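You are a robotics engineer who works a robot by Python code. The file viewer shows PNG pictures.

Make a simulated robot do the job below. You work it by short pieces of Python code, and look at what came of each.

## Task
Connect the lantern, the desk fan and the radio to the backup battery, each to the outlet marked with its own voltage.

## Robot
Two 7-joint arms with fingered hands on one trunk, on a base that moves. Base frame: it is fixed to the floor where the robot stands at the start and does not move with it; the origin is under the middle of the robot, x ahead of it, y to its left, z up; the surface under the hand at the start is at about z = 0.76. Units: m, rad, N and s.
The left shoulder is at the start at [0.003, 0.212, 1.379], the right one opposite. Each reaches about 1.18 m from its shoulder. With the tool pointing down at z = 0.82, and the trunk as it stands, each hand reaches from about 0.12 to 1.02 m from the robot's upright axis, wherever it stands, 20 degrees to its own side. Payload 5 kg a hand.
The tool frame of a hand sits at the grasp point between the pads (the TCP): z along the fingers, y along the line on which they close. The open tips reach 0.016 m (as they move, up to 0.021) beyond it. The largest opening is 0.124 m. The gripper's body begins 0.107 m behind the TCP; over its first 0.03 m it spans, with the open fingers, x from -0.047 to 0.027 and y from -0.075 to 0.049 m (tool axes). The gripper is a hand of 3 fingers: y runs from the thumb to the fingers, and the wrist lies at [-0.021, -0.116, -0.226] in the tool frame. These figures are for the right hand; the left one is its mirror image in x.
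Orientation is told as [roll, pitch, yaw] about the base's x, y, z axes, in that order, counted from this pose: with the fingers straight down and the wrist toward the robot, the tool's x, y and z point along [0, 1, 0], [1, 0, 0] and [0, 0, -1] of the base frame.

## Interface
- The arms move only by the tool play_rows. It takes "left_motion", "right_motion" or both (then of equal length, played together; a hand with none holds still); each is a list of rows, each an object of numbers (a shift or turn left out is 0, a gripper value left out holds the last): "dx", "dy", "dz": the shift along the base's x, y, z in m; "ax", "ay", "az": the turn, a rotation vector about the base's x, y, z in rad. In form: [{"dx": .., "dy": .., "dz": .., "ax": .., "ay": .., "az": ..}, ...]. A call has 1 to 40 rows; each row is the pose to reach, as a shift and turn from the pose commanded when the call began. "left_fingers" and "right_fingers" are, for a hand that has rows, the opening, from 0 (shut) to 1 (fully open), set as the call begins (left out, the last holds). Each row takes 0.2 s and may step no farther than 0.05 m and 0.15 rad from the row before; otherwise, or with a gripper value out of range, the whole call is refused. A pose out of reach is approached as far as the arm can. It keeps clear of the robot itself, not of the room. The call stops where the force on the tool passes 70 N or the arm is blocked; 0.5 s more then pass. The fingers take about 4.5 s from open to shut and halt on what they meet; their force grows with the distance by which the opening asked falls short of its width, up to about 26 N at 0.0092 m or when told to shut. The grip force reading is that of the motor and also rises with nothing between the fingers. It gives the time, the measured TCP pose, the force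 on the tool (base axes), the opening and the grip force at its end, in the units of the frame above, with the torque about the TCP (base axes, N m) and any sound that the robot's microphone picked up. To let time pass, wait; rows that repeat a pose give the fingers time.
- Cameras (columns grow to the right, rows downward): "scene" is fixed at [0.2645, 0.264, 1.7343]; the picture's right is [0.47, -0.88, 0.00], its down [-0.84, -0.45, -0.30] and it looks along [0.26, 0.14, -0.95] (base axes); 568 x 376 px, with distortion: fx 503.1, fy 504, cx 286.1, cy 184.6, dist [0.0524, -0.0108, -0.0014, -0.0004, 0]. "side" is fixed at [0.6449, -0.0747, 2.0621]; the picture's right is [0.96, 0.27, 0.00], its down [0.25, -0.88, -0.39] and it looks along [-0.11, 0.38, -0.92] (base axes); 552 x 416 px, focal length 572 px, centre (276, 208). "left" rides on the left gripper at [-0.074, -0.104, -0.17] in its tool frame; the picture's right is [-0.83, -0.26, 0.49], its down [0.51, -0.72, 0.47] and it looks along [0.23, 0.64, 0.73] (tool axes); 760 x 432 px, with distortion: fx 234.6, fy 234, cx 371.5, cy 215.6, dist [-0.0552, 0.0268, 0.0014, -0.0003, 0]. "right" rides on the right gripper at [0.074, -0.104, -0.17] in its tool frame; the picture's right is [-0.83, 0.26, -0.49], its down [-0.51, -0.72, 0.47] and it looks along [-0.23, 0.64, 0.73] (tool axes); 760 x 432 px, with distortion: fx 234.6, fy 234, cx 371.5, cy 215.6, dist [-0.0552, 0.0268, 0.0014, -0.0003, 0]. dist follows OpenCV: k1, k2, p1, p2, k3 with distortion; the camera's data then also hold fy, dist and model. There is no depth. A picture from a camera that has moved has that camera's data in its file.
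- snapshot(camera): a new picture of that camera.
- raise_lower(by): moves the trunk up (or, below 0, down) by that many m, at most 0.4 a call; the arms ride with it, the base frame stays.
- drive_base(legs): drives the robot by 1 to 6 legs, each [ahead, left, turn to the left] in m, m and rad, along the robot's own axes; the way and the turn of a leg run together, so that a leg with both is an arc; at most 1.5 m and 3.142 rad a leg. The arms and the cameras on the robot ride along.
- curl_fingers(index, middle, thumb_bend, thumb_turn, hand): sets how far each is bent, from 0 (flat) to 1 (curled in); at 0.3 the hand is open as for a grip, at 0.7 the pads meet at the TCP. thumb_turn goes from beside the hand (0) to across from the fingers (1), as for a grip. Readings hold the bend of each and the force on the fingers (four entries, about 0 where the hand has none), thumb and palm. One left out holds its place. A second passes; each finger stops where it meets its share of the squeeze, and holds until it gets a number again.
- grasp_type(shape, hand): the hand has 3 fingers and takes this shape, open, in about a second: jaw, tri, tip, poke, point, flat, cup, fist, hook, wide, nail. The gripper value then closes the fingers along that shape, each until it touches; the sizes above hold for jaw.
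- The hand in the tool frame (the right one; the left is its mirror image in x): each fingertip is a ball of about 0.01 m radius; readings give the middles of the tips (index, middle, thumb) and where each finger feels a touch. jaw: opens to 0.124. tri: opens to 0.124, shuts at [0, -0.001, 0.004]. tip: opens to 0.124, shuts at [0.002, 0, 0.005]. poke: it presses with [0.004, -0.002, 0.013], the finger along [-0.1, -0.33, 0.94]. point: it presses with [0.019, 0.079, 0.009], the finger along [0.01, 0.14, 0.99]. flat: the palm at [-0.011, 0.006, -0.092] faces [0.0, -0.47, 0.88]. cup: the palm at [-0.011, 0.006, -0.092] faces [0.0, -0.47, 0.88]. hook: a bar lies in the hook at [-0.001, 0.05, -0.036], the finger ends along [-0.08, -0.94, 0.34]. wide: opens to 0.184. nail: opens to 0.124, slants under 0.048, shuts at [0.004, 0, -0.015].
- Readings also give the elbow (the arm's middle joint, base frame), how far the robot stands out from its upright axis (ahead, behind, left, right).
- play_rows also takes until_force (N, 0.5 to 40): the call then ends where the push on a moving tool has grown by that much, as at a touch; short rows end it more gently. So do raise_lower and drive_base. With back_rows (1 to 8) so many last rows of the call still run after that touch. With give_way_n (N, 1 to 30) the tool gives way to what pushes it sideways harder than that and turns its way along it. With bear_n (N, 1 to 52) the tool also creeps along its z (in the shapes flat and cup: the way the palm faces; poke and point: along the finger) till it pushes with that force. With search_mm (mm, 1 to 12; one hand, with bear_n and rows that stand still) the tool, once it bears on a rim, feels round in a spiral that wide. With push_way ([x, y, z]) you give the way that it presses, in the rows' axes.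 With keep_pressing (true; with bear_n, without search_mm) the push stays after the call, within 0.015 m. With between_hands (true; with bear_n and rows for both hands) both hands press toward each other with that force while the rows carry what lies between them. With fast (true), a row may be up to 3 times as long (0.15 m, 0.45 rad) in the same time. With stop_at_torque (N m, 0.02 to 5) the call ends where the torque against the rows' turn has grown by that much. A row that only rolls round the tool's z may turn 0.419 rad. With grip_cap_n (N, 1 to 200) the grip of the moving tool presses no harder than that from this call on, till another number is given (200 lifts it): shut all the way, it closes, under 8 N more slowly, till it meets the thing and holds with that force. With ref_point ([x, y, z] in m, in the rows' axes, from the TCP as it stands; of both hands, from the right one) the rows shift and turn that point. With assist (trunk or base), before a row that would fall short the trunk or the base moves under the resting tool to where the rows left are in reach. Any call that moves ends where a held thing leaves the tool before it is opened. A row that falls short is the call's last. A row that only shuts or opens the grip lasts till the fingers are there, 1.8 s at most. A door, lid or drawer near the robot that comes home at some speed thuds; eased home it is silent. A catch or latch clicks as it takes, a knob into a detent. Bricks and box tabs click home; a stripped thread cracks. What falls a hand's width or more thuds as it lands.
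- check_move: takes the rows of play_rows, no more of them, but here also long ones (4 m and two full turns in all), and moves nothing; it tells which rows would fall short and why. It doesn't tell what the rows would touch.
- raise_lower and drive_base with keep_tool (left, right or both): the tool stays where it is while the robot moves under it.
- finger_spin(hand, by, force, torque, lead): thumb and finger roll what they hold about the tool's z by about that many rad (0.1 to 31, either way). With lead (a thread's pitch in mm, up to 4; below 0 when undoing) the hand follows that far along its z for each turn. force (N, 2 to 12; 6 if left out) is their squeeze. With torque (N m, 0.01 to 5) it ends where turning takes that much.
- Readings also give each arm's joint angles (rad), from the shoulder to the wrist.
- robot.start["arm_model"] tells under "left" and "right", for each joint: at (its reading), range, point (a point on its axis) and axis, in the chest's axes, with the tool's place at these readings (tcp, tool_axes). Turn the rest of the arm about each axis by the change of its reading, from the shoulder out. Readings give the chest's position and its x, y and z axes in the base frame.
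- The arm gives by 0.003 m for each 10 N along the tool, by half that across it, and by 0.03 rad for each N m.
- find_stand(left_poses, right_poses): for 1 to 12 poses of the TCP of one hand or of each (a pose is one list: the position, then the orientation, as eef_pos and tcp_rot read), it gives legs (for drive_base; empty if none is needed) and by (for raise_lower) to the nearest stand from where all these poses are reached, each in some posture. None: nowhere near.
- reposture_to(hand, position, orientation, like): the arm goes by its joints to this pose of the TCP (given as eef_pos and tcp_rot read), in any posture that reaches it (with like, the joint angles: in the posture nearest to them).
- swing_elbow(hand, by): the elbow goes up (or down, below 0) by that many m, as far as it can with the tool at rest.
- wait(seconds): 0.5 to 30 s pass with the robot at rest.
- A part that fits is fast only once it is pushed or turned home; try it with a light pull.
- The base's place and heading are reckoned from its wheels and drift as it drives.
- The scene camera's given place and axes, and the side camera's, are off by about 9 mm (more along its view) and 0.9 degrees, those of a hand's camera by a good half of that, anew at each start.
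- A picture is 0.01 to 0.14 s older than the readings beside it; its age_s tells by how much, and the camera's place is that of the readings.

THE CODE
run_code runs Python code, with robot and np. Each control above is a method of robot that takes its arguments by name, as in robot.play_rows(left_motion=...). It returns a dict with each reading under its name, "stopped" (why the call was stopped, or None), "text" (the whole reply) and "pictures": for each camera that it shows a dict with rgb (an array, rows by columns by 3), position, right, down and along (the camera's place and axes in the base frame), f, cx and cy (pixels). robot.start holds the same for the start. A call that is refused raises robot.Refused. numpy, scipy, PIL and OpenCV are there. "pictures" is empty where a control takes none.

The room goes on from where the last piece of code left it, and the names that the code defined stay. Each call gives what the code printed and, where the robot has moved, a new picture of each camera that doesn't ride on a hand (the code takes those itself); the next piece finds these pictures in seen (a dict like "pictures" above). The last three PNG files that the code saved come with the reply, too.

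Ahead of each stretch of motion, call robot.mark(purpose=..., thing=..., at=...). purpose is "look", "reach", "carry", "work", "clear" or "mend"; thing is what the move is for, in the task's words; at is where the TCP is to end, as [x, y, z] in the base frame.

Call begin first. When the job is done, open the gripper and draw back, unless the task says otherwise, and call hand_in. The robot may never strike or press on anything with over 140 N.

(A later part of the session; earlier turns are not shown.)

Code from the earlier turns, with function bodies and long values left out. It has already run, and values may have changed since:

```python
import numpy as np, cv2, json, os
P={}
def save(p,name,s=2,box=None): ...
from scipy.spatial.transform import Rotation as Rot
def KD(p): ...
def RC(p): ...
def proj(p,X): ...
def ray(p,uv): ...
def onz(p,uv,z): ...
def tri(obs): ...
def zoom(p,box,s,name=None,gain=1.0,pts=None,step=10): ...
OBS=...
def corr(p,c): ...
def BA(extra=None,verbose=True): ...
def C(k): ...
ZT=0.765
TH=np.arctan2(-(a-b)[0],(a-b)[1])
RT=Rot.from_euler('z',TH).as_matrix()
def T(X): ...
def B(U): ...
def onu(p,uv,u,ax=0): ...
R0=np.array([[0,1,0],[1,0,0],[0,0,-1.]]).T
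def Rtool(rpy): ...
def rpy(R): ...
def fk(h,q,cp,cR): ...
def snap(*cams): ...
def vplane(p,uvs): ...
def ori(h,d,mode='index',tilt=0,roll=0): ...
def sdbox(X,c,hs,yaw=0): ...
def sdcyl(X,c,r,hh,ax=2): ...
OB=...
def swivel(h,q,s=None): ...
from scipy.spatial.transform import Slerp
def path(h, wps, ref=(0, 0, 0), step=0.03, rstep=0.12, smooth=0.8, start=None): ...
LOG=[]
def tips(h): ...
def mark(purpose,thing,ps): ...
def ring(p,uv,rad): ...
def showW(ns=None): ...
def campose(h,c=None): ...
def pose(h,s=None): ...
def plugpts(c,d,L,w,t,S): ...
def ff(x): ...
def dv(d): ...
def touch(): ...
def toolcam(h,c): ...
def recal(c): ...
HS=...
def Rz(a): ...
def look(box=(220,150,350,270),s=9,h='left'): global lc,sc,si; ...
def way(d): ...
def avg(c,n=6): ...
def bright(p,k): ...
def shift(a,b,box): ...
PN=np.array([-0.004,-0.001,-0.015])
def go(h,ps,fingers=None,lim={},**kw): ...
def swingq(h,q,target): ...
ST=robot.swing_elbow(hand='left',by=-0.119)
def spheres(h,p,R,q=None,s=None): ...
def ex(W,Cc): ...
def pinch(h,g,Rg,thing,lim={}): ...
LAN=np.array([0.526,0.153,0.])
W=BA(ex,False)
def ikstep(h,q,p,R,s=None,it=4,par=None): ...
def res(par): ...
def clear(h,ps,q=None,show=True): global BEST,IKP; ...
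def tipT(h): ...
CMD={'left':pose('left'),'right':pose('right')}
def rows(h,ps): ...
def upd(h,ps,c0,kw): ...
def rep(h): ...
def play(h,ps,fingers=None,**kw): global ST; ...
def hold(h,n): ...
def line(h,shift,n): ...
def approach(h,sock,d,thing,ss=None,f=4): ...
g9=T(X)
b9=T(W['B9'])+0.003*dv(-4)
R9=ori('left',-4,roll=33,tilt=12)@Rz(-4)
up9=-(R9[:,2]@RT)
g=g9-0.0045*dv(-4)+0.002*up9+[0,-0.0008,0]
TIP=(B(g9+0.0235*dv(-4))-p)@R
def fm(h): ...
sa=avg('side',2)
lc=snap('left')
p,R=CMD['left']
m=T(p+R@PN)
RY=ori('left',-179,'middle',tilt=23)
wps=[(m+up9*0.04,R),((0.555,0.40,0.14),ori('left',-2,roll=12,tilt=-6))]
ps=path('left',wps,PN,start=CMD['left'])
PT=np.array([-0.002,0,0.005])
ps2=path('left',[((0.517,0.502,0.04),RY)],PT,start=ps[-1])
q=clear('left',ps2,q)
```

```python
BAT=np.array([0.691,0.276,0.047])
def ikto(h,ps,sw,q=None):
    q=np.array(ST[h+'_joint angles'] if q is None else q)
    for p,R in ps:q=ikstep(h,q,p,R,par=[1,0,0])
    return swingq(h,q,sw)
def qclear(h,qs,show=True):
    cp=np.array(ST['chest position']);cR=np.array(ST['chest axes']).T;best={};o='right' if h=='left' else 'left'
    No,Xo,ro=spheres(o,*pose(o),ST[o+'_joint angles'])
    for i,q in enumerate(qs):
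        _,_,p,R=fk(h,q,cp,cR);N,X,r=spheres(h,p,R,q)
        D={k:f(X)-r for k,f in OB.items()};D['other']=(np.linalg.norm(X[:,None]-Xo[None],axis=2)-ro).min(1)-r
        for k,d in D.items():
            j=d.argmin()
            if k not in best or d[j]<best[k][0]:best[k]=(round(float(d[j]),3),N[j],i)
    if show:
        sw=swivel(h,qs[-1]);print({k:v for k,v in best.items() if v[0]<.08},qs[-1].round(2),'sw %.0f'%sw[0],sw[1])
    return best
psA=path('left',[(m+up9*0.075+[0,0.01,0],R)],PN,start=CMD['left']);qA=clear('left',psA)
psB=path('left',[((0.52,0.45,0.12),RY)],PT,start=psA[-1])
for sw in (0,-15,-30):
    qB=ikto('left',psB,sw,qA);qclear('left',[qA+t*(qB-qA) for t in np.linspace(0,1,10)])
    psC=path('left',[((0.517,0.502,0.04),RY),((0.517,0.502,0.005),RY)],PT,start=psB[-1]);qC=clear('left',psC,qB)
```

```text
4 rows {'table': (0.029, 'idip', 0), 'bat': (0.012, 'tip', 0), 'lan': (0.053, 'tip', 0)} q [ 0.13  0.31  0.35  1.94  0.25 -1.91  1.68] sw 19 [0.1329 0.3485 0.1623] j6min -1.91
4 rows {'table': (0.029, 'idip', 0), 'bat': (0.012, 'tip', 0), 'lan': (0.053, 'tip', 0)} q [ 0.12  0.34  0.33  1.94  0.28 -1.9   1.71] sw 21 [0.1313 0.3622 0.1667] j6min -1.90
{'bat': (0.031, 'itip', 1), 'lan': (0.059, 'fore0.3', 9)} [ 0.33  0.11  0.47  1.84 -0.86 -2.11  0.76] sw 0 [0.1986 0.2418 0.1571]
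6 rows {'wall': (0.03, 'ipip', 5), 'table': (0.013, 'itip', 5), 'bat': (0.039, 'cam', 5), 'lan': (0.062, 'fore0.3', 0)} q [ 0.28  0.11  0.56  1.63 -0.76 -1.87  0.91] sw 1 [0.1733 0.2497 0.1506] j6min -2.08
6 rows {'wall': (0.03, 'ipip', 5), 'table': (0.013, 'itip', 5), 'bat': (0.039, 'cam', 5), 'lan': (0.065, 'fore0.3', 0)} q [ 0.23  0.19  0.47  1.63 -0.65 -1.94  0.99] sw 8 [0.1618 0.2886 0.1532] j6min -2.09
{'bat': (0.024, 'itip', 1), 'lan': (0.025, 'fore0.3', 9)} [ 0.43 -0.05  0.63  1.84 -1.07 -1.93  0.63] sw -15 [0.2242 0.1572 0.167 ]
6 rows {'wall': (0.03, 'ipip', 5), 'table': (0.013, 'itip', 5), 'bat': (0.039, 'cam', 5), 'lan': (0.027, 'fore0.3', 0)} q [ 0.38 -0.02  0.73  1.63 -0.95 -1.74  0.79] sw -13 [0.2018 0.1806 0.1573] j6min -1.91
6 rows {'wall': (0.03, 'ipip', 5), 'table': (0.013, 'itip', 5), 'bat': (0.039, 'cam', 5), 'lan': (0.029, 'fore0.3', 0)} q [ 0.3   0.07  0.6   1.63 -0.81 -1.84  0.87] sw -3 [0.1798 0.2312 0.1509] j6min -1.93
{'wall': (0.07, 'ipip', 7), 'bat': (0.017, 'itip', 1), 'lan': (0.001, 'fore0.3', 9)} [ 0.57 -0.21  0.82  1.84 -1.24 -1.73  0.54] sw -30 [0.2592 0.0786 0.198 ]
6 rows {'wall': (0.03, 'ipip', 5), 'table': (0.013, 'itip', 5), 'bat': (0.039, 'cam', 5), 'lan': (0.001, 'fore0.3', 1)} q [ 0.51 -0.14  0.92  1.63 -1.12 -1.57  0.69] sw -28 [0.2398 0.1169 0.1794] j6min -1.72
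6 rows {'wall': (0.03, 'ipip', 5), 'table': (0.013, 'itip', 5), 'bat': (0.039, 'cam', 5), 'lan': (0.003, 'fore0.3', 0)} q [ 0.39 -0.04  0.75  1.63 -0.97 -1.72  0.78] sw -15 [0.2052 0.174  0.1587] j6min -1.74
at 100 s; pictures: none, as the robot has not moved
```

```python
psA=path('left',[(m+up9*0.035,R),((0.57,0.35,0.10),R)],PN,start=CMD['left']);qA=clear('left',psA)
RY0=ori('left',-179,'middle',tilt=15)
psB=path('left',[((0.515,0.48,0.075),RY0)],PT,start=psA[-1])
qB=ikto('left',psB,-12,qA);b=qclear('left',[qA+t*(qB-qA) for t in np.linspace(0,1,10)])
psC=path('left',[((0.517,0.502,0.04),RY),((0.517,0.502,0.005),RY)],PT,start=psB[-1]);qC=clear('left',psC,qB)
def repost(h,pR,q,lim=0.025):
    global ST
    q0=np.array(ST[h+'_joint angles']);b=qclear(h,[q0+t*(q-q0) for t in np.linspace(0,1,12)])
    if min(v[0] for v in b.values())<lim: raise RuntimeError('too near')
    ST=robot.reposture_to(hand=h,position=[float(x) for x in pR[0]],orientation=[float(x) for x in rpy(pR[1])],like=[float(x) for x in q])
    rep(h);p,R=pose(h);print('  err',(p-pR[0])@RT,Rot.from_matrix(R@pR[1].T).as_rotvec());CMD[h]=((p+pR[0])/2,R) if np.linalg.norm(p-pR[0])<.002 else (p,R)
if min(v[0] for v in b.values())>0.025:
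    mark('reach','second yellow cable plug',psB);go('left',psA)
    repost('left',psB[-1],qB)
```

```text
5 rows {'table': (0.029, 'idip', 0), 'bat': (0.012, 'tip', 0), 'lan': (0.052, 'tip', 0)} q [ 0.06  0.31  0.4   2.    0.28 -1.92  1.66] sw 20 [0.1021 0.3575 0.161 ] j6min -1.92
5 rows {'table': (0.029, 'idip', 0), 'bat': (0.012, 'tip', 0), 'lan': (0.052, 'tip', 0)} q [ 0.05  0.35  0.37  2.    0.32 -1.9   1.71] sw 24 [0.0995 0.3758 0.1673] j6min -1.90
{'wall': (0.052, 'ipip', 9), 'bat': (0.054, 'ttip', 2), 'lan': (0.059, 'fore0.3', 9)} [ 0.34 -0.05  0.68  1.86 -0.9  -1.81  0.76] sw -12 [0.1849 0.1719 0.1527]
4 rows {'wall': (0.03, 'ipip', 3), 'table': (0.013, 'itip', 3), 'bat': (0.039, 'cam', 3), 'lan': (0.058, 'fore0.3', 0)} q [ 0.35  0.    0.69  1.63 -0.92 -1.76  0.81] sw -10 [0.1954 0.194  0.1547] j6min -1.81
4 rows {'wall': (0.03, 'ipip', 3), 'table': (0.013, 'itip', 3), 'bat': (0.039, 'cam', 3), 'lan': (0.062, 'fore0.3', 0)} q [ 0.3   0.07  0.61  1.63 -0.82 -1.84  0.87] sw -3 [0.1804 0.2297 0.1509] j6min -1.86
5 rows {'table': (0.029, 'idip', 0), 'bat': (0.012, 'tip', 0), 'lan': (0.052, 'tip', 0)} q [ 0.06  0.31  0.4   2.    0.28 -1.92  1.66] sw 20 [0.1021 0.3575 0.161 ] j6min -1.92
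5 rows {'table': (0.029, 'idip', 0), 'bat': (0.012, 'tip', 0), 'lan': (0.052, 'tip', 0)} q [ 0.05  0.35  0.37  2.    0.32 -1.9   1.71] sw 24 [0.0995 0.3758 0.1673] j6min -1.90
left t 101.1 stop  | mid [0.5705 0.3524 0.1013] F [0.  0.1 0. ] open 0.0245 [0.0, 0.0, 0.1, 0.0, 0.0, 0.0]
  q [0.063, 0.314, 0.401, 2.002, 0.279, -1.915, 1.663] sw 21 [0.1013 0.3581 0.1627]
  err [ 0.0009  0.0016 -0.    ] [ 0.0014 -0.0019  0.0024]
{'wall': (0.053, 'ipip', 11), 'bat': (0.056, 'ttip', 2), 'lan': (0.059, 'fore0.3', 11)} [ 0.34 -0.05  0.68  1.86 -0.9  -1.81  0.76] sw -12 [0.1843 0.1711 0.1535]
left t 103.5 stop  | mid [0.5236 0.4797 0.0947] F [0.1 0.1 0.2] open 0.0245 [0.0, 0.0, 0.1, 0.0, 0.2, 0.1]
  q [0.281, 0.04, 0.593, 1.861, -0.796, -1.892, 0.843] sw -4 [0.1669 0.2161 0.1479]
  err [ 0.0011  0.0006 -0.0005] [-0.0008 -0.0016  0.0015]
at 103 s; pictures: scene, side
```

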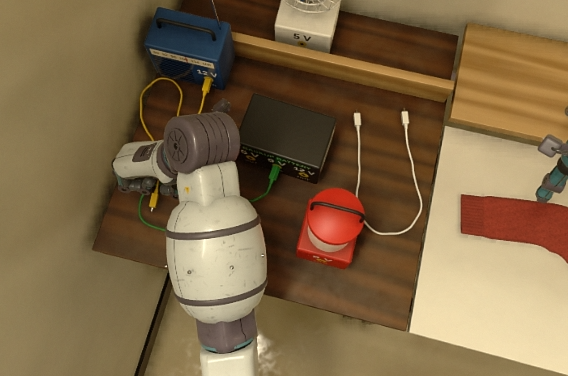

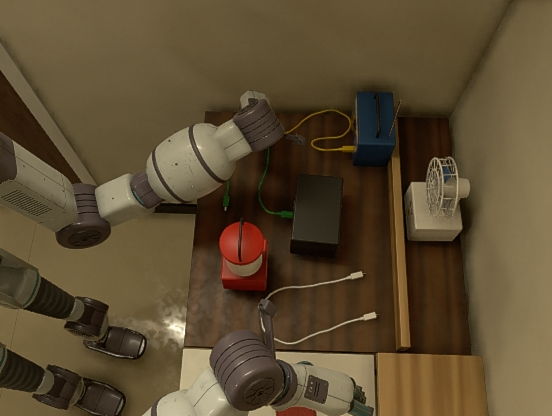

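```python
ST=robot.grasp_type(shape='tip',hand='left');rep('left');print(ST['left_fingertips'])
HSN=list(HS)
HST=[('itip',(.003,.015,.005),.0095),('idip',(.003,.028,-.015),.012),('ipip',(.003,.038,-.042),.014)]+HSN[3:8]+[('ttip',(.001,-.016,.004),.0095),('tip',(.001,-.03,-.022),.015),('tmcp',(.002,-.04,-.058),.017)]+HSN[11:]
HS=HST
y1=T(W['Y1b']);dY=-178.5;RY=ori('left',dY,'middle',tilt=23)
ps=path('left',[(y1*[1,1,0]-0.003*dv(dY)+[0,-0.002,0.03],RY)],PT,step=0.0033,start=CMD['left'])
mark('reach','second yellow cable plug',ps);go('left',ps,0.175);print(ST['left_fingertips'])
sc,si,lc=snap('scene','side','left')
pp=np.array([W['Y1b'],W['Y1bt']])
zoom(lc,(300,170,450,340),6,'a.png',1.8,proj(lc,pp))
N,X,r_=spheres('left',*pose('left'))
zoom(sc,(90,140,210,230),11,'b.png',1.6,proj(sc,np.r_[pp,B(X[:11])]))
```

```text
left t 104.3 stop  | mid [0.5157 0.4807 0.0762] F [-0.4  0.4  0.3] open 0.1155 [0.1, 0.0, 0.0, 0.0, 0.0, 0.1]
  q [0.281, 0.04, 0.592, 1.861, -0.796, -1.892, 0.843] sw -4 [0.167  0.216  0.1479]
[[-0.0001, 0.0703, 0.0031], [0.0141, -0.0043, -0.0571], [-0.0018, -0.0698, 0.0041]]
17 rows {'wall': (0.045, 'ipip', 16), 'table': (0.02, 'itip', 16), 'bat': (0.062, 'cam', 16)} q [ 0.31  0.09  0.6   1.67 -0.82 -1.89  0.85] sw -2 [0.1839 0.2357 0.1532] j6min -1.89
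17 rows {'wall': (0.045, 'ipip', 16), 'table': (0.02, 'itip', 16), 'bat': (0.062, 'cam', 16)} q [ 0.28  0.14  0.54  1.67 -0.75 -1.93  0.89] sw 2 [0.1757 0.2595 0.1533] j6min -1.93
left t 108.3 stop  | mid [0.5161 0.5005 0.0302] F [-0.5  0.4  0. ] open 0.0199 [0.0, 0.0, 0.0, 0.0, 0.0, 0.1]
  q [0.309, 0.086, 0.599, 1.676, -0.82, -1.887, 0.836] sw -2 [0.1845 0.2344 0.1533]
  err [ 0.0001 -0.0011 -0.0004] [-0.0051  0.0021 -0.0028]
[[-0.0024, 0.02, 0.0049], [0.0141, -0.0043, -0.0571], [0.0001, -0.0213, 0.0044]]
at 108 s; pictures: scene, side, a.png, b.png
```

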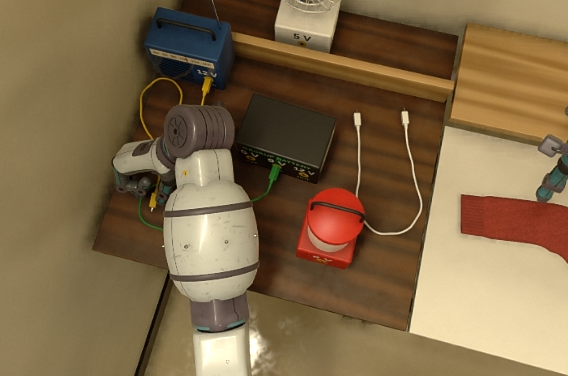

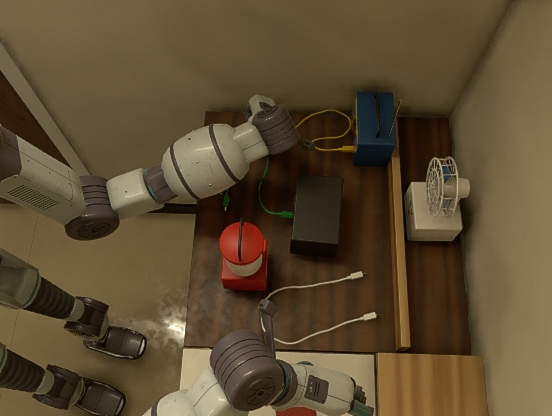

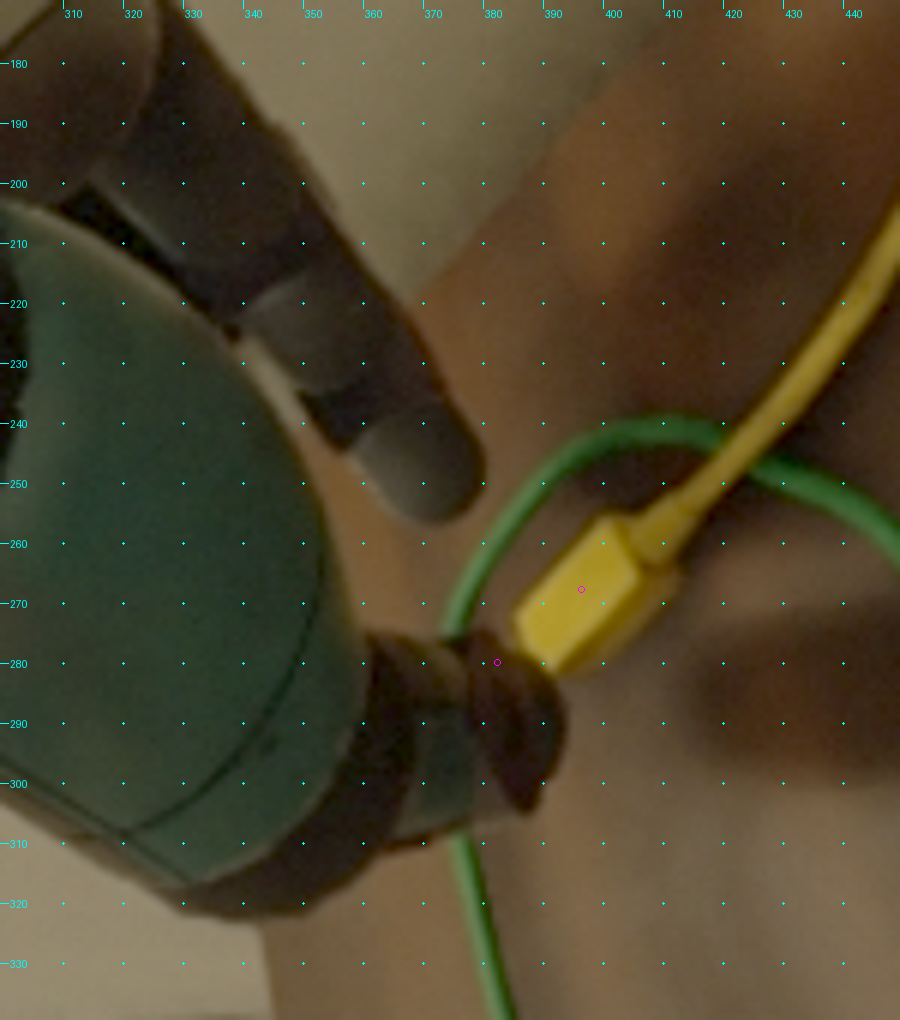

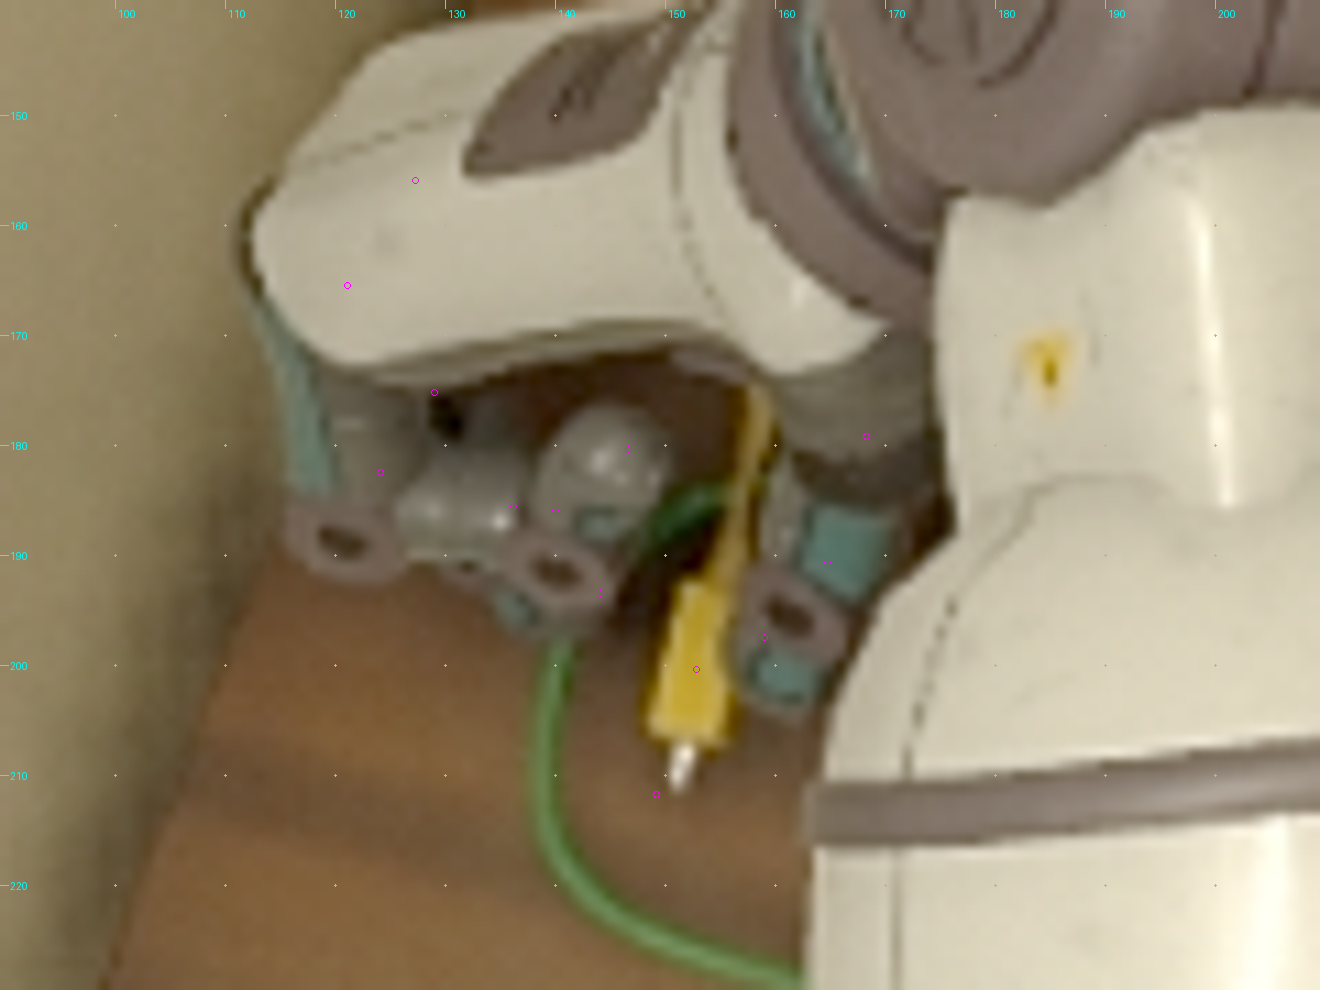

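```python
print('plug',T(onz(lc,(398.7,268.3),ZT+.0015)),T(onz(sc,(152.5,199.8),ZT+.0015)),T(onz(sc,(151,211.5),ZT+.0015)),T(onz(lc,(413,253.5),ZT+.0015)))
for z in (.07,.08,.09):print('mpip',T(onz(sc,(121.5,192.3),ZT+z)),'mdip',T(onz(sc,(141,195.3),ZT+z)))
print('thumb tip',T(onz(sc,(160.5,204.7),ZT+.03)),T(onz(sc,(165,201),ZT+.03)),'thumb ip',T(onz(sc,(167,198),ZT+.055)),'mcp',T(onz(sc,(111,161),ZT+.13)),T(onz(sc,(121,173),ZT+.135)),T(onz(sc,(115,187),ZT+.08)))
```

```text
plug [0.5159 0.5023 0.0015] [0.5147 0.5054 0.0015] [0.4912 0.5005 0.0015] [0.5383 0.505  0.0015]
mpip [0.5007 0.5428 0.07  ] mdip [0.5042 0.5062 0.07  ]
mpip [0.4987 0.5389 0.08  ] mdip [0.5022 0.5027 0.08  ]
mpip [0.4967 0.535  0.09  ] mdip [0.5002 0.4992 0.09  ]
thumb tip [0.5037 0.4781 0.03  ] [0.5129 0.4721 0.03  ] thumb ip [0.5144 0.4627 0.055 ] mcp [0.5386 0.5564 0.13  ] [0.5208 0.5299 0.135 ] [0.5053 0.5538 0.08  ]
at 108 s; pictures: none, as the robot has not moved
```

```python
dY=-172;RY=ori('left',dY,'middle',tilt=25);PT=np.array([-0.0014,-0.0006,0.0047])
g=np.array([0.5152,0.5035,0])-0.004*dv(dY)
zs=[0.024,0.018,0.013,0.010,0.008,0.0065,0.005,0.0035,0.002,0.0005]
Rs_=Slerp([0,1],Rot.from_matrix([CMD['left'][1],RY]))
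ps=[]
for i,z in enumerate(zs):
    R_=Rs_(min(1,(i+1)/3)).as_matrix();ps.append((B(g+[0,0,z])-R_@PT,R_))
mark('reach','second yellow cable plug',ps);go('left',ps,lim={'table':-1},until_force=2);touch()
p,R=pose('left');z=T(p+R@tips('left'))[2];print(z)
if z<0.008:
    play('left',line('left',[0,0,0.0003],1),0.0,grip_cap_n=10);touch();print(ST['left_fingertips'])
sc,si,lc=snap('scene','side','left')
zoom(lc,(330,210,440,320),8,'a.png',1.8)
zoom(sc,(110,160,190,230),12,'b.png',1.6)
```

```text
10 rows {'wall': (0.041, 'imcp', 9), 'table': (-0.01, 'itip', 9), 'bat': (0.046, 'cam', 9)} q [ 0.36  0.09  0.63  1.54 -0.85 -1.9   0.94] sw -5 [0.2057 0.2319 0.1596] j6min -1.92
10 rows {'wall': (0.041, 'imcp', 9), 'table': (-0.01, 'itip', 9), 'bat': (0.046, 'cam', 9)} q [ 0.33  0.13  0.57  1.54 -0.78 -1.94  0.98] sw 0 [0.1972 0.2541 0.1588] j6min -1.95
left t 110.4 stop stopped in row 7 (left hand): the force on the tool changed by as much as w | mid [0.519  0.5046 0.0076] F [ 0.  -0.2  0.9] open 0.0208 [0.0, 0.1, 0.0, 0.1, 0.0, 0.1]
  q [0.36, 0.091, 0.627, 1.56, -0.857, -1.915, 0.923] sw -5 [0.2073 0.232  0.1601]
  err [-0.0001  0.0009  0.0067] [-0.0035  0.003  -0.0017]
[]
0.00764803293123395
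left t 111.7 stop  | mid [0.5193 0.5047 0.0076] F [0.5 0.8 1.2] open 0.0083 [8.5, 0.0, 0.0, 0.0, 7.5, 0.0]
  q [0.36, 0.091, 0.627, 1.56, -0.857, -1.915, 0.922] sw -5 [0.2072 0.232  0.1601]
  err [-0.0002  0.0008 -0.0004] [-0.0042  0.0029 -0.0018]
['left_touch: [[-0.0028, 0.0063, 0.006], -, [-0.0023, -0.0076, 0.0068]]']
[[-0.0033, 0.0126, 0.0058], [0.0124, -0.0036, -0.0629], [0.0002, -0.0142, 0.0026]]
at 112 s; pictures: scene, side, a.png, b.png
```

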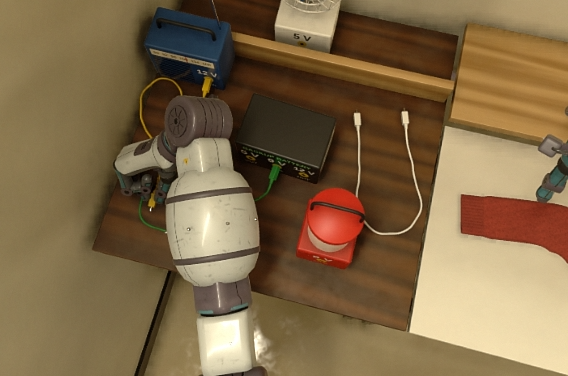

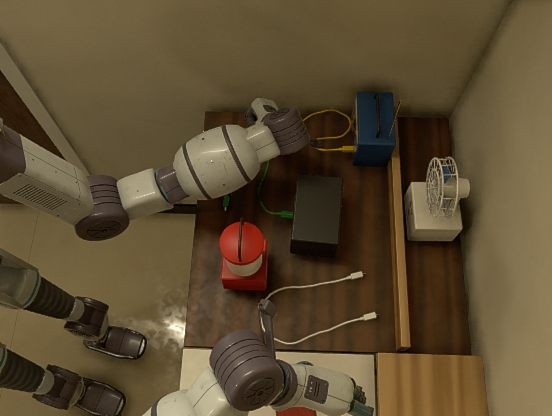

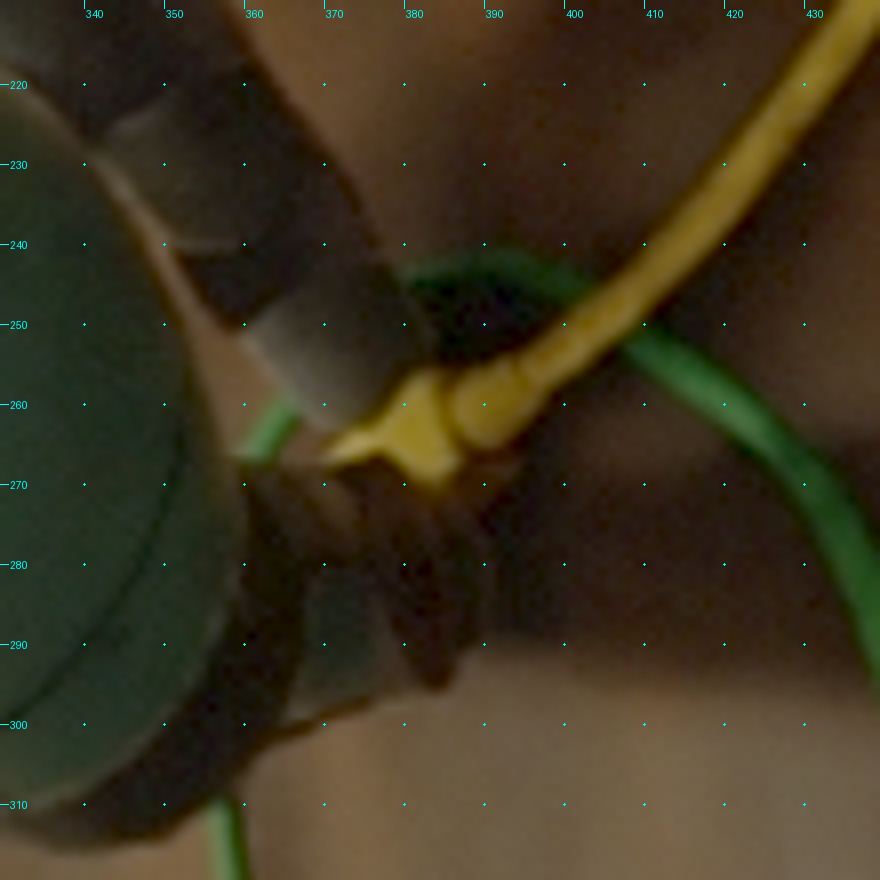

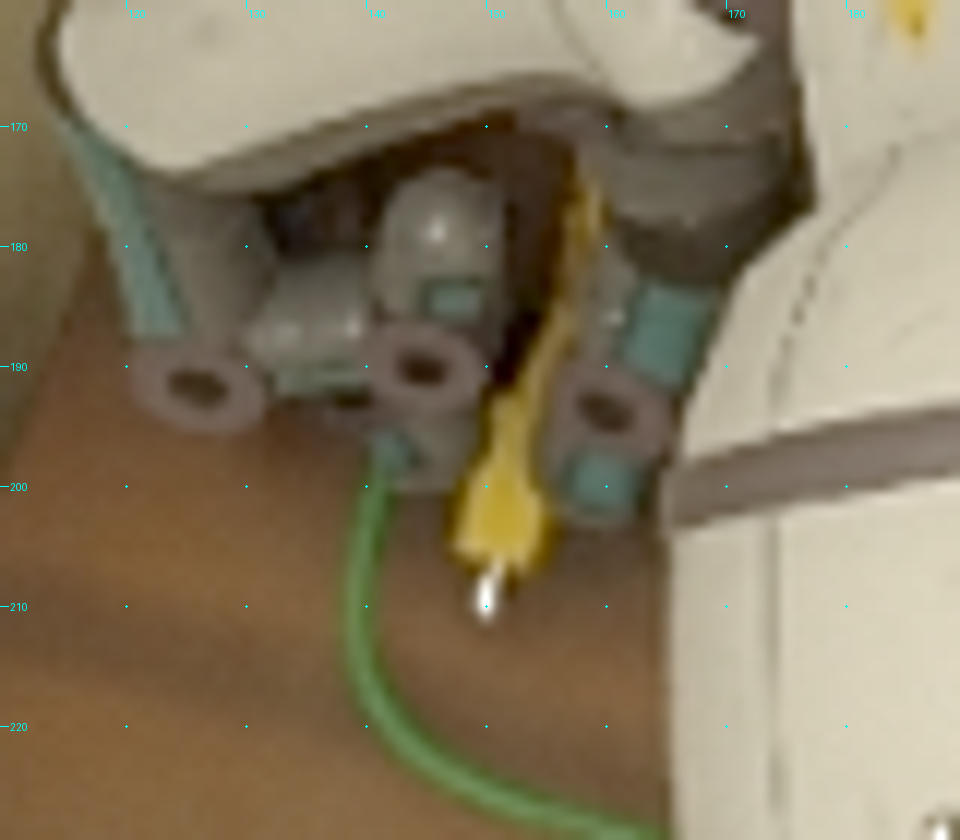

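```python
ps=hold('left',1);mark('mend','lower grip on the yellow plug',ps)
play('left',hold('left',4),0.135,bear_n=3,push_way=[0,0,-1]);touch()
play('left',hold('left',2),0.0,grip_cap_n=12,bear_n=3,push_way=[0,0,-1]);touch();print(ST['left_fingertips'])
sc,si,lc=snap('scene','side','left')
zoom(lc,(330,210,440,320),8,'a.png',1.8)
zoom(sc,(110,160,190,230),12,'b.png',1.6)
```

```text
left t 113.5 stop  | mid [0.5193 0.5043 0.0072] F [0.7 0.1 4.8] open 0.0164 [4.7, 0.1, 0.0, 0.0, 0.1, 0.1]
  q [0.36, 0.091, 0.627, 1.559, -0.857, -1.911, 0.925] sw -5 [0.2073 0.2318 0.1602]
  err [ 0.0007 -0.0005 -0.0013] [-0.0009  0.0027 -0.0026]
['left_touch: [[-0.0065, 0.0201, 0.0171], -, -]']
left t 115.0 stop  | mid [0.52   0.5039 0.0066] F [-0.   0.2  2.9] open 0.0055 [12.9, 0.0, 0.0, 0.0, 9.9, 0.1]
  q [0.358, 0.091, 0.627, 1.56, -0.859, -1.911, 0.925] sw -4 [0.2062 0.232  0.1599]
  err [ 0.0003 -0.0003  0.0016] [ 0.0014  0.0025 -0.0029]
['left_touch: [[-0.0026, 0.0069, 0.0074], -, [-0.0021, -0.0074, 0.0067]]']
[[-0.0037, 0.0132, 0.0049], [0.0133, -0.0038, -0.0667], [-0.0001, -0.0143, 0.0038]]
at 115 s; pictures: scene, side, a.png, b.png
```

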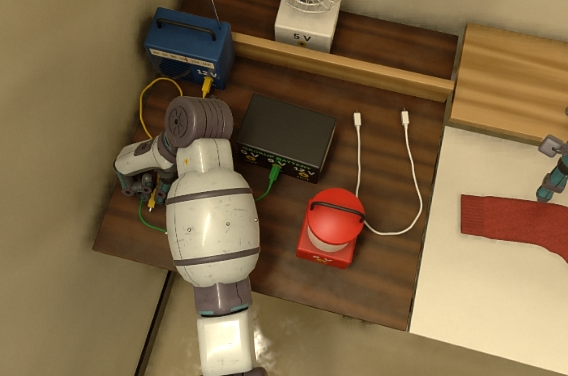

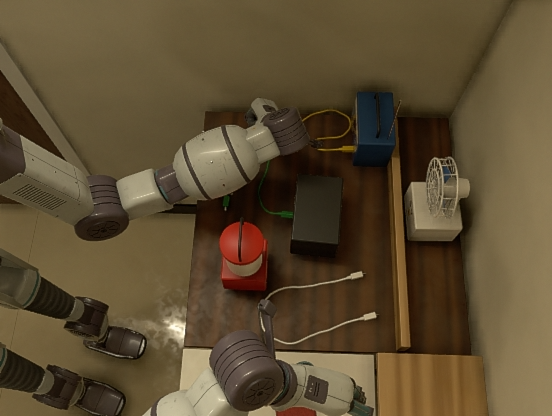

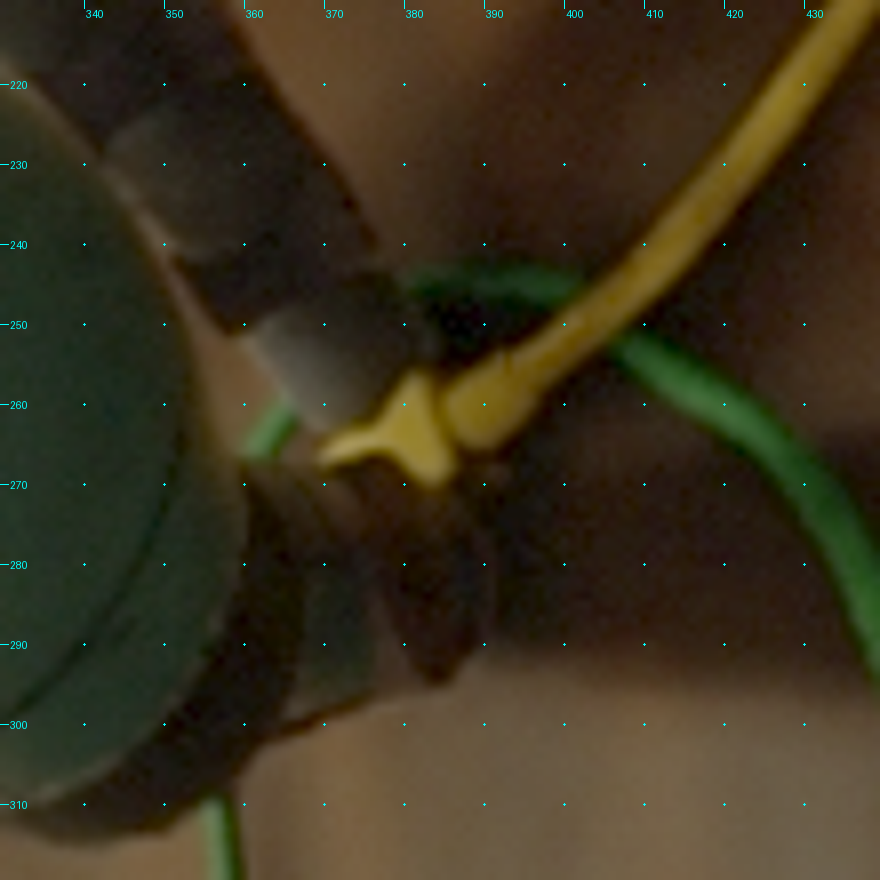

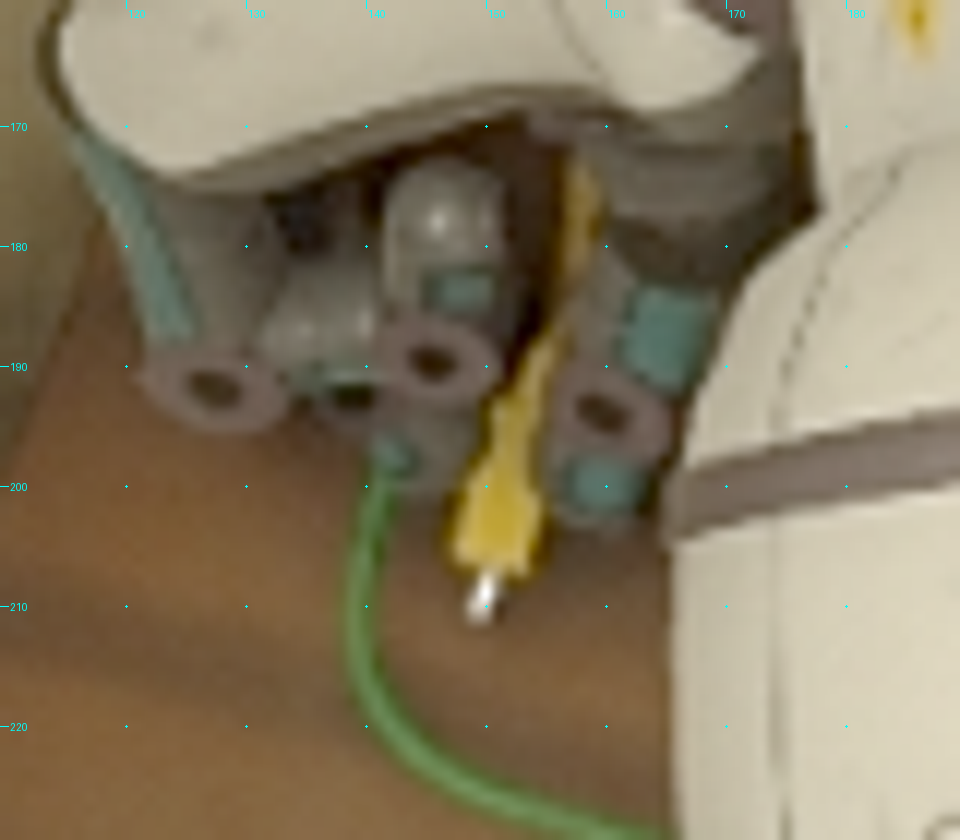

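```python
p,R=pose('left');tw=onz(sc,(149.3,211.5),ZT+.0012);rl=onz(lc,(395,256.5),ZT+.0012);r2=onz(lc,(388,262),ZT+.0012);c2=onz(sc,(151.6,200),ZT+.0012)
print(T(tw),T(c2),T(r2),T(rl));d_=T(tw)-T(rl);print(np.degrees(np.arctan2(d_[1],d_[0])),np.linalg.norm(d_))
print((tw-p)@R,(c2-p)@R,(r2-p)@R,(rl-p)@R)
lcY=lc;pY,RYm=p,R
HS=HST=[(n,(-.021,.04,-.043),.014) if n=='mpip' else (n,c,r) for n,c,r in HST]
M=lambda d,roll=0:ori('left',d,'middle',tilt=25,roll=roll)
m=T(p+R@PT)
wps=[(m+[0,-0.004,0.03],M(180)),((0.53,0.47,0.07),M(135)),((0.545,0.42,0.09),M(85)),((0.55,0.38,0.10),M(55))]
ps=path('left',wps,PT,start=CMD['left']);q=clear('left',ps)
print(ring(sc,(302.5,173.5),8),ring(sc,(250,157.5),8),ring(sc,(302.5,173.5),8)[0]-OBS['B12']['sc0'])
b12=T(W['B12'])+T(onz(sc,ring(sc,(302.5,173.5),8)[0],ZT+.0374))-T(onz(C('sc0'),OBS['B12']['sc0'],ZT+.0374))
b5=T(W['B5'])+T(onz(sc,ring(sc,(250,157.5),8)[0],ZT+.0374))-T(onz(C('sc0'),OBS['B5']['sc0'],ZT+.0374));print(b12,b5,np.degrees(np.arctan2(-(b5-b12)[0],(b5-b12)[1])))
wps=[((0.565,0.32,0.11),M(20,8)),((0.587,0.255,0.10),M(-4,15)),(b12-0.039*dv(-4)+[0,0.001,0.005],M(-4,15))]
ps2=path('left',wps,PT,start=ps[-1]);q=clear('left',ps2,q)
```

```text
[0.4905 0.5038 0.0012] [0.5139 0.5071 0.0012] [0.5296 0.5043 0.0012] [0.5397 0.5048 0.0012]
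-178.84480244663067 0.04922128061938716
[0.0223 0.0034 0.0217] [0.0009 0.0034 0.0116] [-0.0129 -0.0015  0.0051] [-0.0219 -0.0024  0.0009]
21 rows {'wall': (0.032, 'elbow', 20), 'table': (0.006, 'itip', 0), 'bat': (0.05, 'cam', 0), 'lan': (0.051, 'cam', 10)} q [-0.3   0.56  0.35  2.16  0.5  -1.07 -0.43] sw 48 [-0.01    0.4931  0.2378] j6min -1.90
21 rows {'wall': (-0.009, 'elbow', 20), 'table': (0.006, 'itip', 0), 'bat': (0.05, 'cam', 0), 'lan': (0.051, 'cam', 10)} q [-0.35  0.67  0.3   2.16  0.49 -1.01 -0.3 ] sw 56 [-0.0025  0.5336  0.2714] j6min -1.92
(array([303.1192, 174.2363]), array([ 4.9662, 10.8383])) (array([250.6586, 157.5869]), array([ 4.5763, 11.2669])) [ 1.0826 -2.5924]
[0.6307 0.225  0.0374] [0.638  0.3348 0.0374] -3.844526514830433
12 rows {'wall': (-0.115, 'elbow', 6), 'table': (0.03, 'ttip', 11), 'bat': (0.029, 'mpip', 11), 'lan': (-0.007, 'idip', 11)} q [-0.05  0.95 -0.16  1.75  1.82 -0.78 -1.73] sw 73 [0.1352 0.5799 0.3282] j6min -0.97
12 rows {'wall': (-0.029, 'elbow', 4), 'table': (0.03, 'ttip', 11), 'bat': (0.029, 'mpip', 11), 'lan': (-0.007, 'idip', 11)} q [-0.05  0.61  0.15  1.76  1.52 -1.13 -1.69] sw 48 [0.0914 0.4824 0.2259] j6min -1.14
at 115 s; pictures: none, as the robot has not moved
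```

```python
LAN0=LAN.copy();LAN=LAN0+[-0.010,-0.028,0]
wps=[(m+[0,-0.004,0.03],M(180)),((0.53,0.47,0.06),M(140)),((0.55,0.43,0.085),M(95))]
ps=path('left',wps,PT,start=CMD['left']);q=clear('left',ps)
wps2=[((0.56,0.36,0.10),M(55)),((0.57,0.29,0.11),M(20)),((0.585,0.238,0.095),M(-4,3)),(b12-0.043*dv(-4)+[0,0.001,0.005],M(-4,3))]
for sw in (5,12):
    ps2=path('left',wps2,PT,start=ps[-1]);q2=clear('left',ps2,swingq('left',q,sw))
LAN=LAN0
HSJ=[('itip',(.009,.071,.004),.0105),('idip',(.009,.069,-.02),.012),('ipip',(.008,.06,-.048),.014),('imcp',(.002,.032,-.098),.017),
 ('mtip',(-.016,.072,.005),.0105),('mdip',(-.017,.069,-.02),.012),('mpip',(-.019,.06,-.048),.014),('mmcp',(-.022,.033,-.098),.017),
 ('ttip',(0,-.072,.002),.0105),('tip',(0,-.068,-.028),.015),('tmcp',(.002,-.058,-.062),.017)]+HSN[11:]
SH={'left':HST,'right':HSJ}
_sp2=spheres
def spheres(h,p,R,q=None,s=None):
    global HS
    HS=SH[h];return _sp2(h,p,R,q,s)
def yawR(psi): return Rot.from_euler('z',np.radians(psi)+TH).as_matrix()@R0
for psi in (0,25):
    RL=yawR(psi)
    psr=path('right',[((0.56,0.02,0.30),yawR(psi*.7)),(LAN+[0,0,0.275],RL),(LAN+[0,0,0.18],RL)],[-0.003,0,0],start=CMD['right']);qr=clear('right',psr)
print(T(W['lh1']),T(W['lh2']))
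```

```text
15 rows {'wall': (0.043, 'mpip', 0), 'table': (0.006, 'itip', 0), 'bat': (0.05, 'cam', 0)} q [-0.11  0.29  0.37  2.11 -0.08 -1.35 -0.02] sw 26 [0.0217 0.3669 0.1647] j6min -1.90
15 rows {'wall': (0.043, 'mpip', 0), 'table': (0.006, 'itip', 0), 'bat': (0.05, 'cam', 0)} q [-0.19  0.51  0.25  2.11 -0.01 -1.36  0.23] sw 41 [0.0245 0.4589 0.2096] j6min -1.92
18 rows {'wall': (0.057, 'elbow', 14), 'table': (0.033, 'itip', 17), 'bat': (0.033, 'mpip', 17), 'lan': (0.005, 'ipip', 17)} q [-0.03  0.54  0.17  1.86  1.2  -1.24 -1.57] sw 41 [0.0895 0.4535 0.2066] j6min -1.31
18 rows {'wall': (0.034, 'elbow', 13), 'table': (0.033, 'itip', 17), 'bat': (0.033, 'mpip', 17), 'lan': (0.005, 'ipip', 17)} q [-0.04  0.58  0.14  1.86  1.23 -1.2  -1.56] sw 44 [0.0921 0.4685 0.2163] j6min -1.31
18 rows {'wall': (0.015, 'elbow', 14), 'table': (0.033, 'itip', 17), 'bat': (0.033, 'mpip', 17), 'lan': (0.005, 'ipip', 17)} q [-0.05  0.65  0.09  1.86  1.27 -1.13 -1.53] sw 49 [0.0977 0.4929 0.2343] j6min -1.32
18 rows {'wall': (0.021, 'elbow', 12), 'table': (0.033, 'itip', 17), 'bat': (0.033, 'mpip', 17), 'lan': (0.005, 'ipip', 17)} q [-0.04  0.6   0.12  1.86  1.24 -1.18 -1.55] sw 46 [0.0939 0.4773 0.2225] j6min -1.32
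16 rows {'lan': (0.007, 'tip', 15)} q [ 0.86  0.02 -1.3   1.86  0.15 -1.72  1.14] sw 44 [ 0.2789 -0.2655  0.2678] j6min -1.87
16 rows {'lan': (0.007, 'tip', 15)} q [ 0.81  0.01 -1.26  1.86  0.11 -1.73  1.09] sw 40 [ 0.2637 -0.2545  0.2525] j6min -1.88
16 rows {'lan': (0.007, 'tip', 15)} q [ 0.88  0.11 -1.27  1.89  0.35 -1.47  0.77] sw 47 [ 0.276  -0.3073  0.2747] j6min -1.66
16 rows {'lan': (0.007, 'tip', 15)} q [ 0.82  0.09 -1.21  1.89  0.32 -1.49  0.7 ] sw 42 [ 0.2596 -0.2938  0.2562] j6min -1.67
[0.5269 0.1934 0.1954] [0.5261 0.1126 0.1968]
at 115 s; pictures: none, as the robot has not moved
```

```python
def pad(ps,n): return list(ps)+[ps[-1]]*(n-len(ps))
def mutual(pl,pr):
    ql=ST['left_joint angles'];qr=ST['right_joint angles'];best=(9,)
    for i,(a,b) in enumerate(zip(pl,pr)):
        ql=ikstep('left',ql,*a);qr=ikstep('right',qr,*b)
        N,X,r=spheres('left',*a,ql);No,Xo,ro=spheres('right',*b,qr);D=np.linalg.norm(X[:,None]-Xo[None],axis=2)-ro-r[:,None]
        j,k=np.unravel_index(D.argmin(),D.shape);best=min(best,(round(float(D[j,k]),3),N[j],No[k],i))
    print('mutual',best);return best[0]
def go2(pl,pr,fl=None,fr=None,liml={},limr={},**kw):
    global ST
    n=max(len(pl),len(pr));pl=pad(pl,n);pr=pad(pr,n)
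    for h,ps,lim in (('left',pl,liml),('right',pr,limr)):
        clear(h,ps)
        for k,v in BEST.items():
            if k!='other' and v[0]<lim.get(k,{'wall':.03}.get(k,.008)): raise RuntimeError('too near: %s %s %s'%(h,k,v))
    assert mutual(pl,pr)>0.02
    a=dict(left_motion=rows('left',pl),right_motion=rows('right',pr));c=dict(CMD)
    if fl is not None:a['left_fingers']=float(fl)
    if fr is not None:a['right_fingers']=float(fr)
    s0=ST;ST=robot.play_rows(**a,**kw)
    for h,ps in (('left',pl),('right',pr)):LOG.append((h,s0,ps,ST));rep(h);upd(h,ps,c[h],kw)
RL=yawR(20)
psr=path('right',[((0.55,0.03,0.295),yawR(14)),(LAN+[0,0,0.28],RL),(LAN+[0,0,0.182],RL)],[-0.003,0,0],start=CMD['right'])
mark('reach','lantern, to make room at the 12 V outlet',psr)
go2(ps,psr,liml={'table':-1},limr={'lan':.004},grip_cap_n=20);touch()
sc,si,lc,rc=snap('scene','side','left','right')
zoom(lc,(330,210,440,320),7,'a.png',1.8)
zoom(rc,(0,0,760,432),2,'b.png',1.5,step=50)
zoom(lc,(0,0,760,432),2,'c.png',1.5,step=50)
```

```text
16 rows {'wall': (0.043, 'mpip', 0), 'table': (0.006, 'itip', 0), 'bat': (0.05, 'cam', 0), 'lan': (0.047, 'cam', 10)} q [-0.11  0.29  0.37  2.11 -0.08 -1.35 -0.02] sw 26 [0.0217 0.3669 0.1647] j6min -1.90
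16 rows {'wall': (0.043, 'mpip', 0), 'table': (0.006, 'itip', 0), 'bat': (0.05, 'cam', 0), 'lan': (0.047, 'cam', 10)} q [-0.19  0.51  0.25  2.11 -0.01 -1.36  0.23] sw 41 [0.0245 0.4589 0.2096] j6min -1.92
16 rows {'lan': (0.008, 'tip', 15)} q [ 0.88  0.09 -1.28  1.89  0.31 -1.52  0.85] sw 46 [ 0.2771 -0.3     0.2737] j6min -1.69
16 rows {'lan': (0.008, 'tip', 15)} q [ 0.82  0.08 -1.22  1.89  0.27 -1.54  0.79] sw 42 [ 0.2614 -0.2875  0.2564] j6min -1.71
mutual (0.092, 'wrist', 'cam', 15)
left t 116.2 stop stopped in row 4 (left hand): the held thing left the tool; the commanded p | mid [0.5223 0.493  0.0429] F [ 0.   0.6 -0.8] open 0.0001 [0.0, 0.1, 0.0, 0.0, 0.0, 0.0]
  q [0.274, 0.093, 0.538, 1.73, -0.805, -1.848, 0.712] sw 0 [0.1706 0.2401 0.148 ]
  err [-0.0284  0.0648 -0.0423] [ 0.0074 -0.0001  1.3272]
right t 116.2 stop stopped in row 4 (left hand): the held thing left the tool; the commanded p | mid [ 0.6356 -0.0784  0.2782] F [-0.1 -0.3 -0.1] open 0.1238 [0.0, 0.1, 0.1, 0.0, 0.1, 0.0]
  q [0.97, 0.323, -0.958, 1.922, 0.415, -1.679, 0.899] sw 48 [ 0.2729 -0.4148  0.3215]
  err [ 0.1109 -0.2388  0.0992] [ 0.0001  0.0022 -0.4293]
[]
at 116 s; pictures: scene, side, a.png, b.png, c.png
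```

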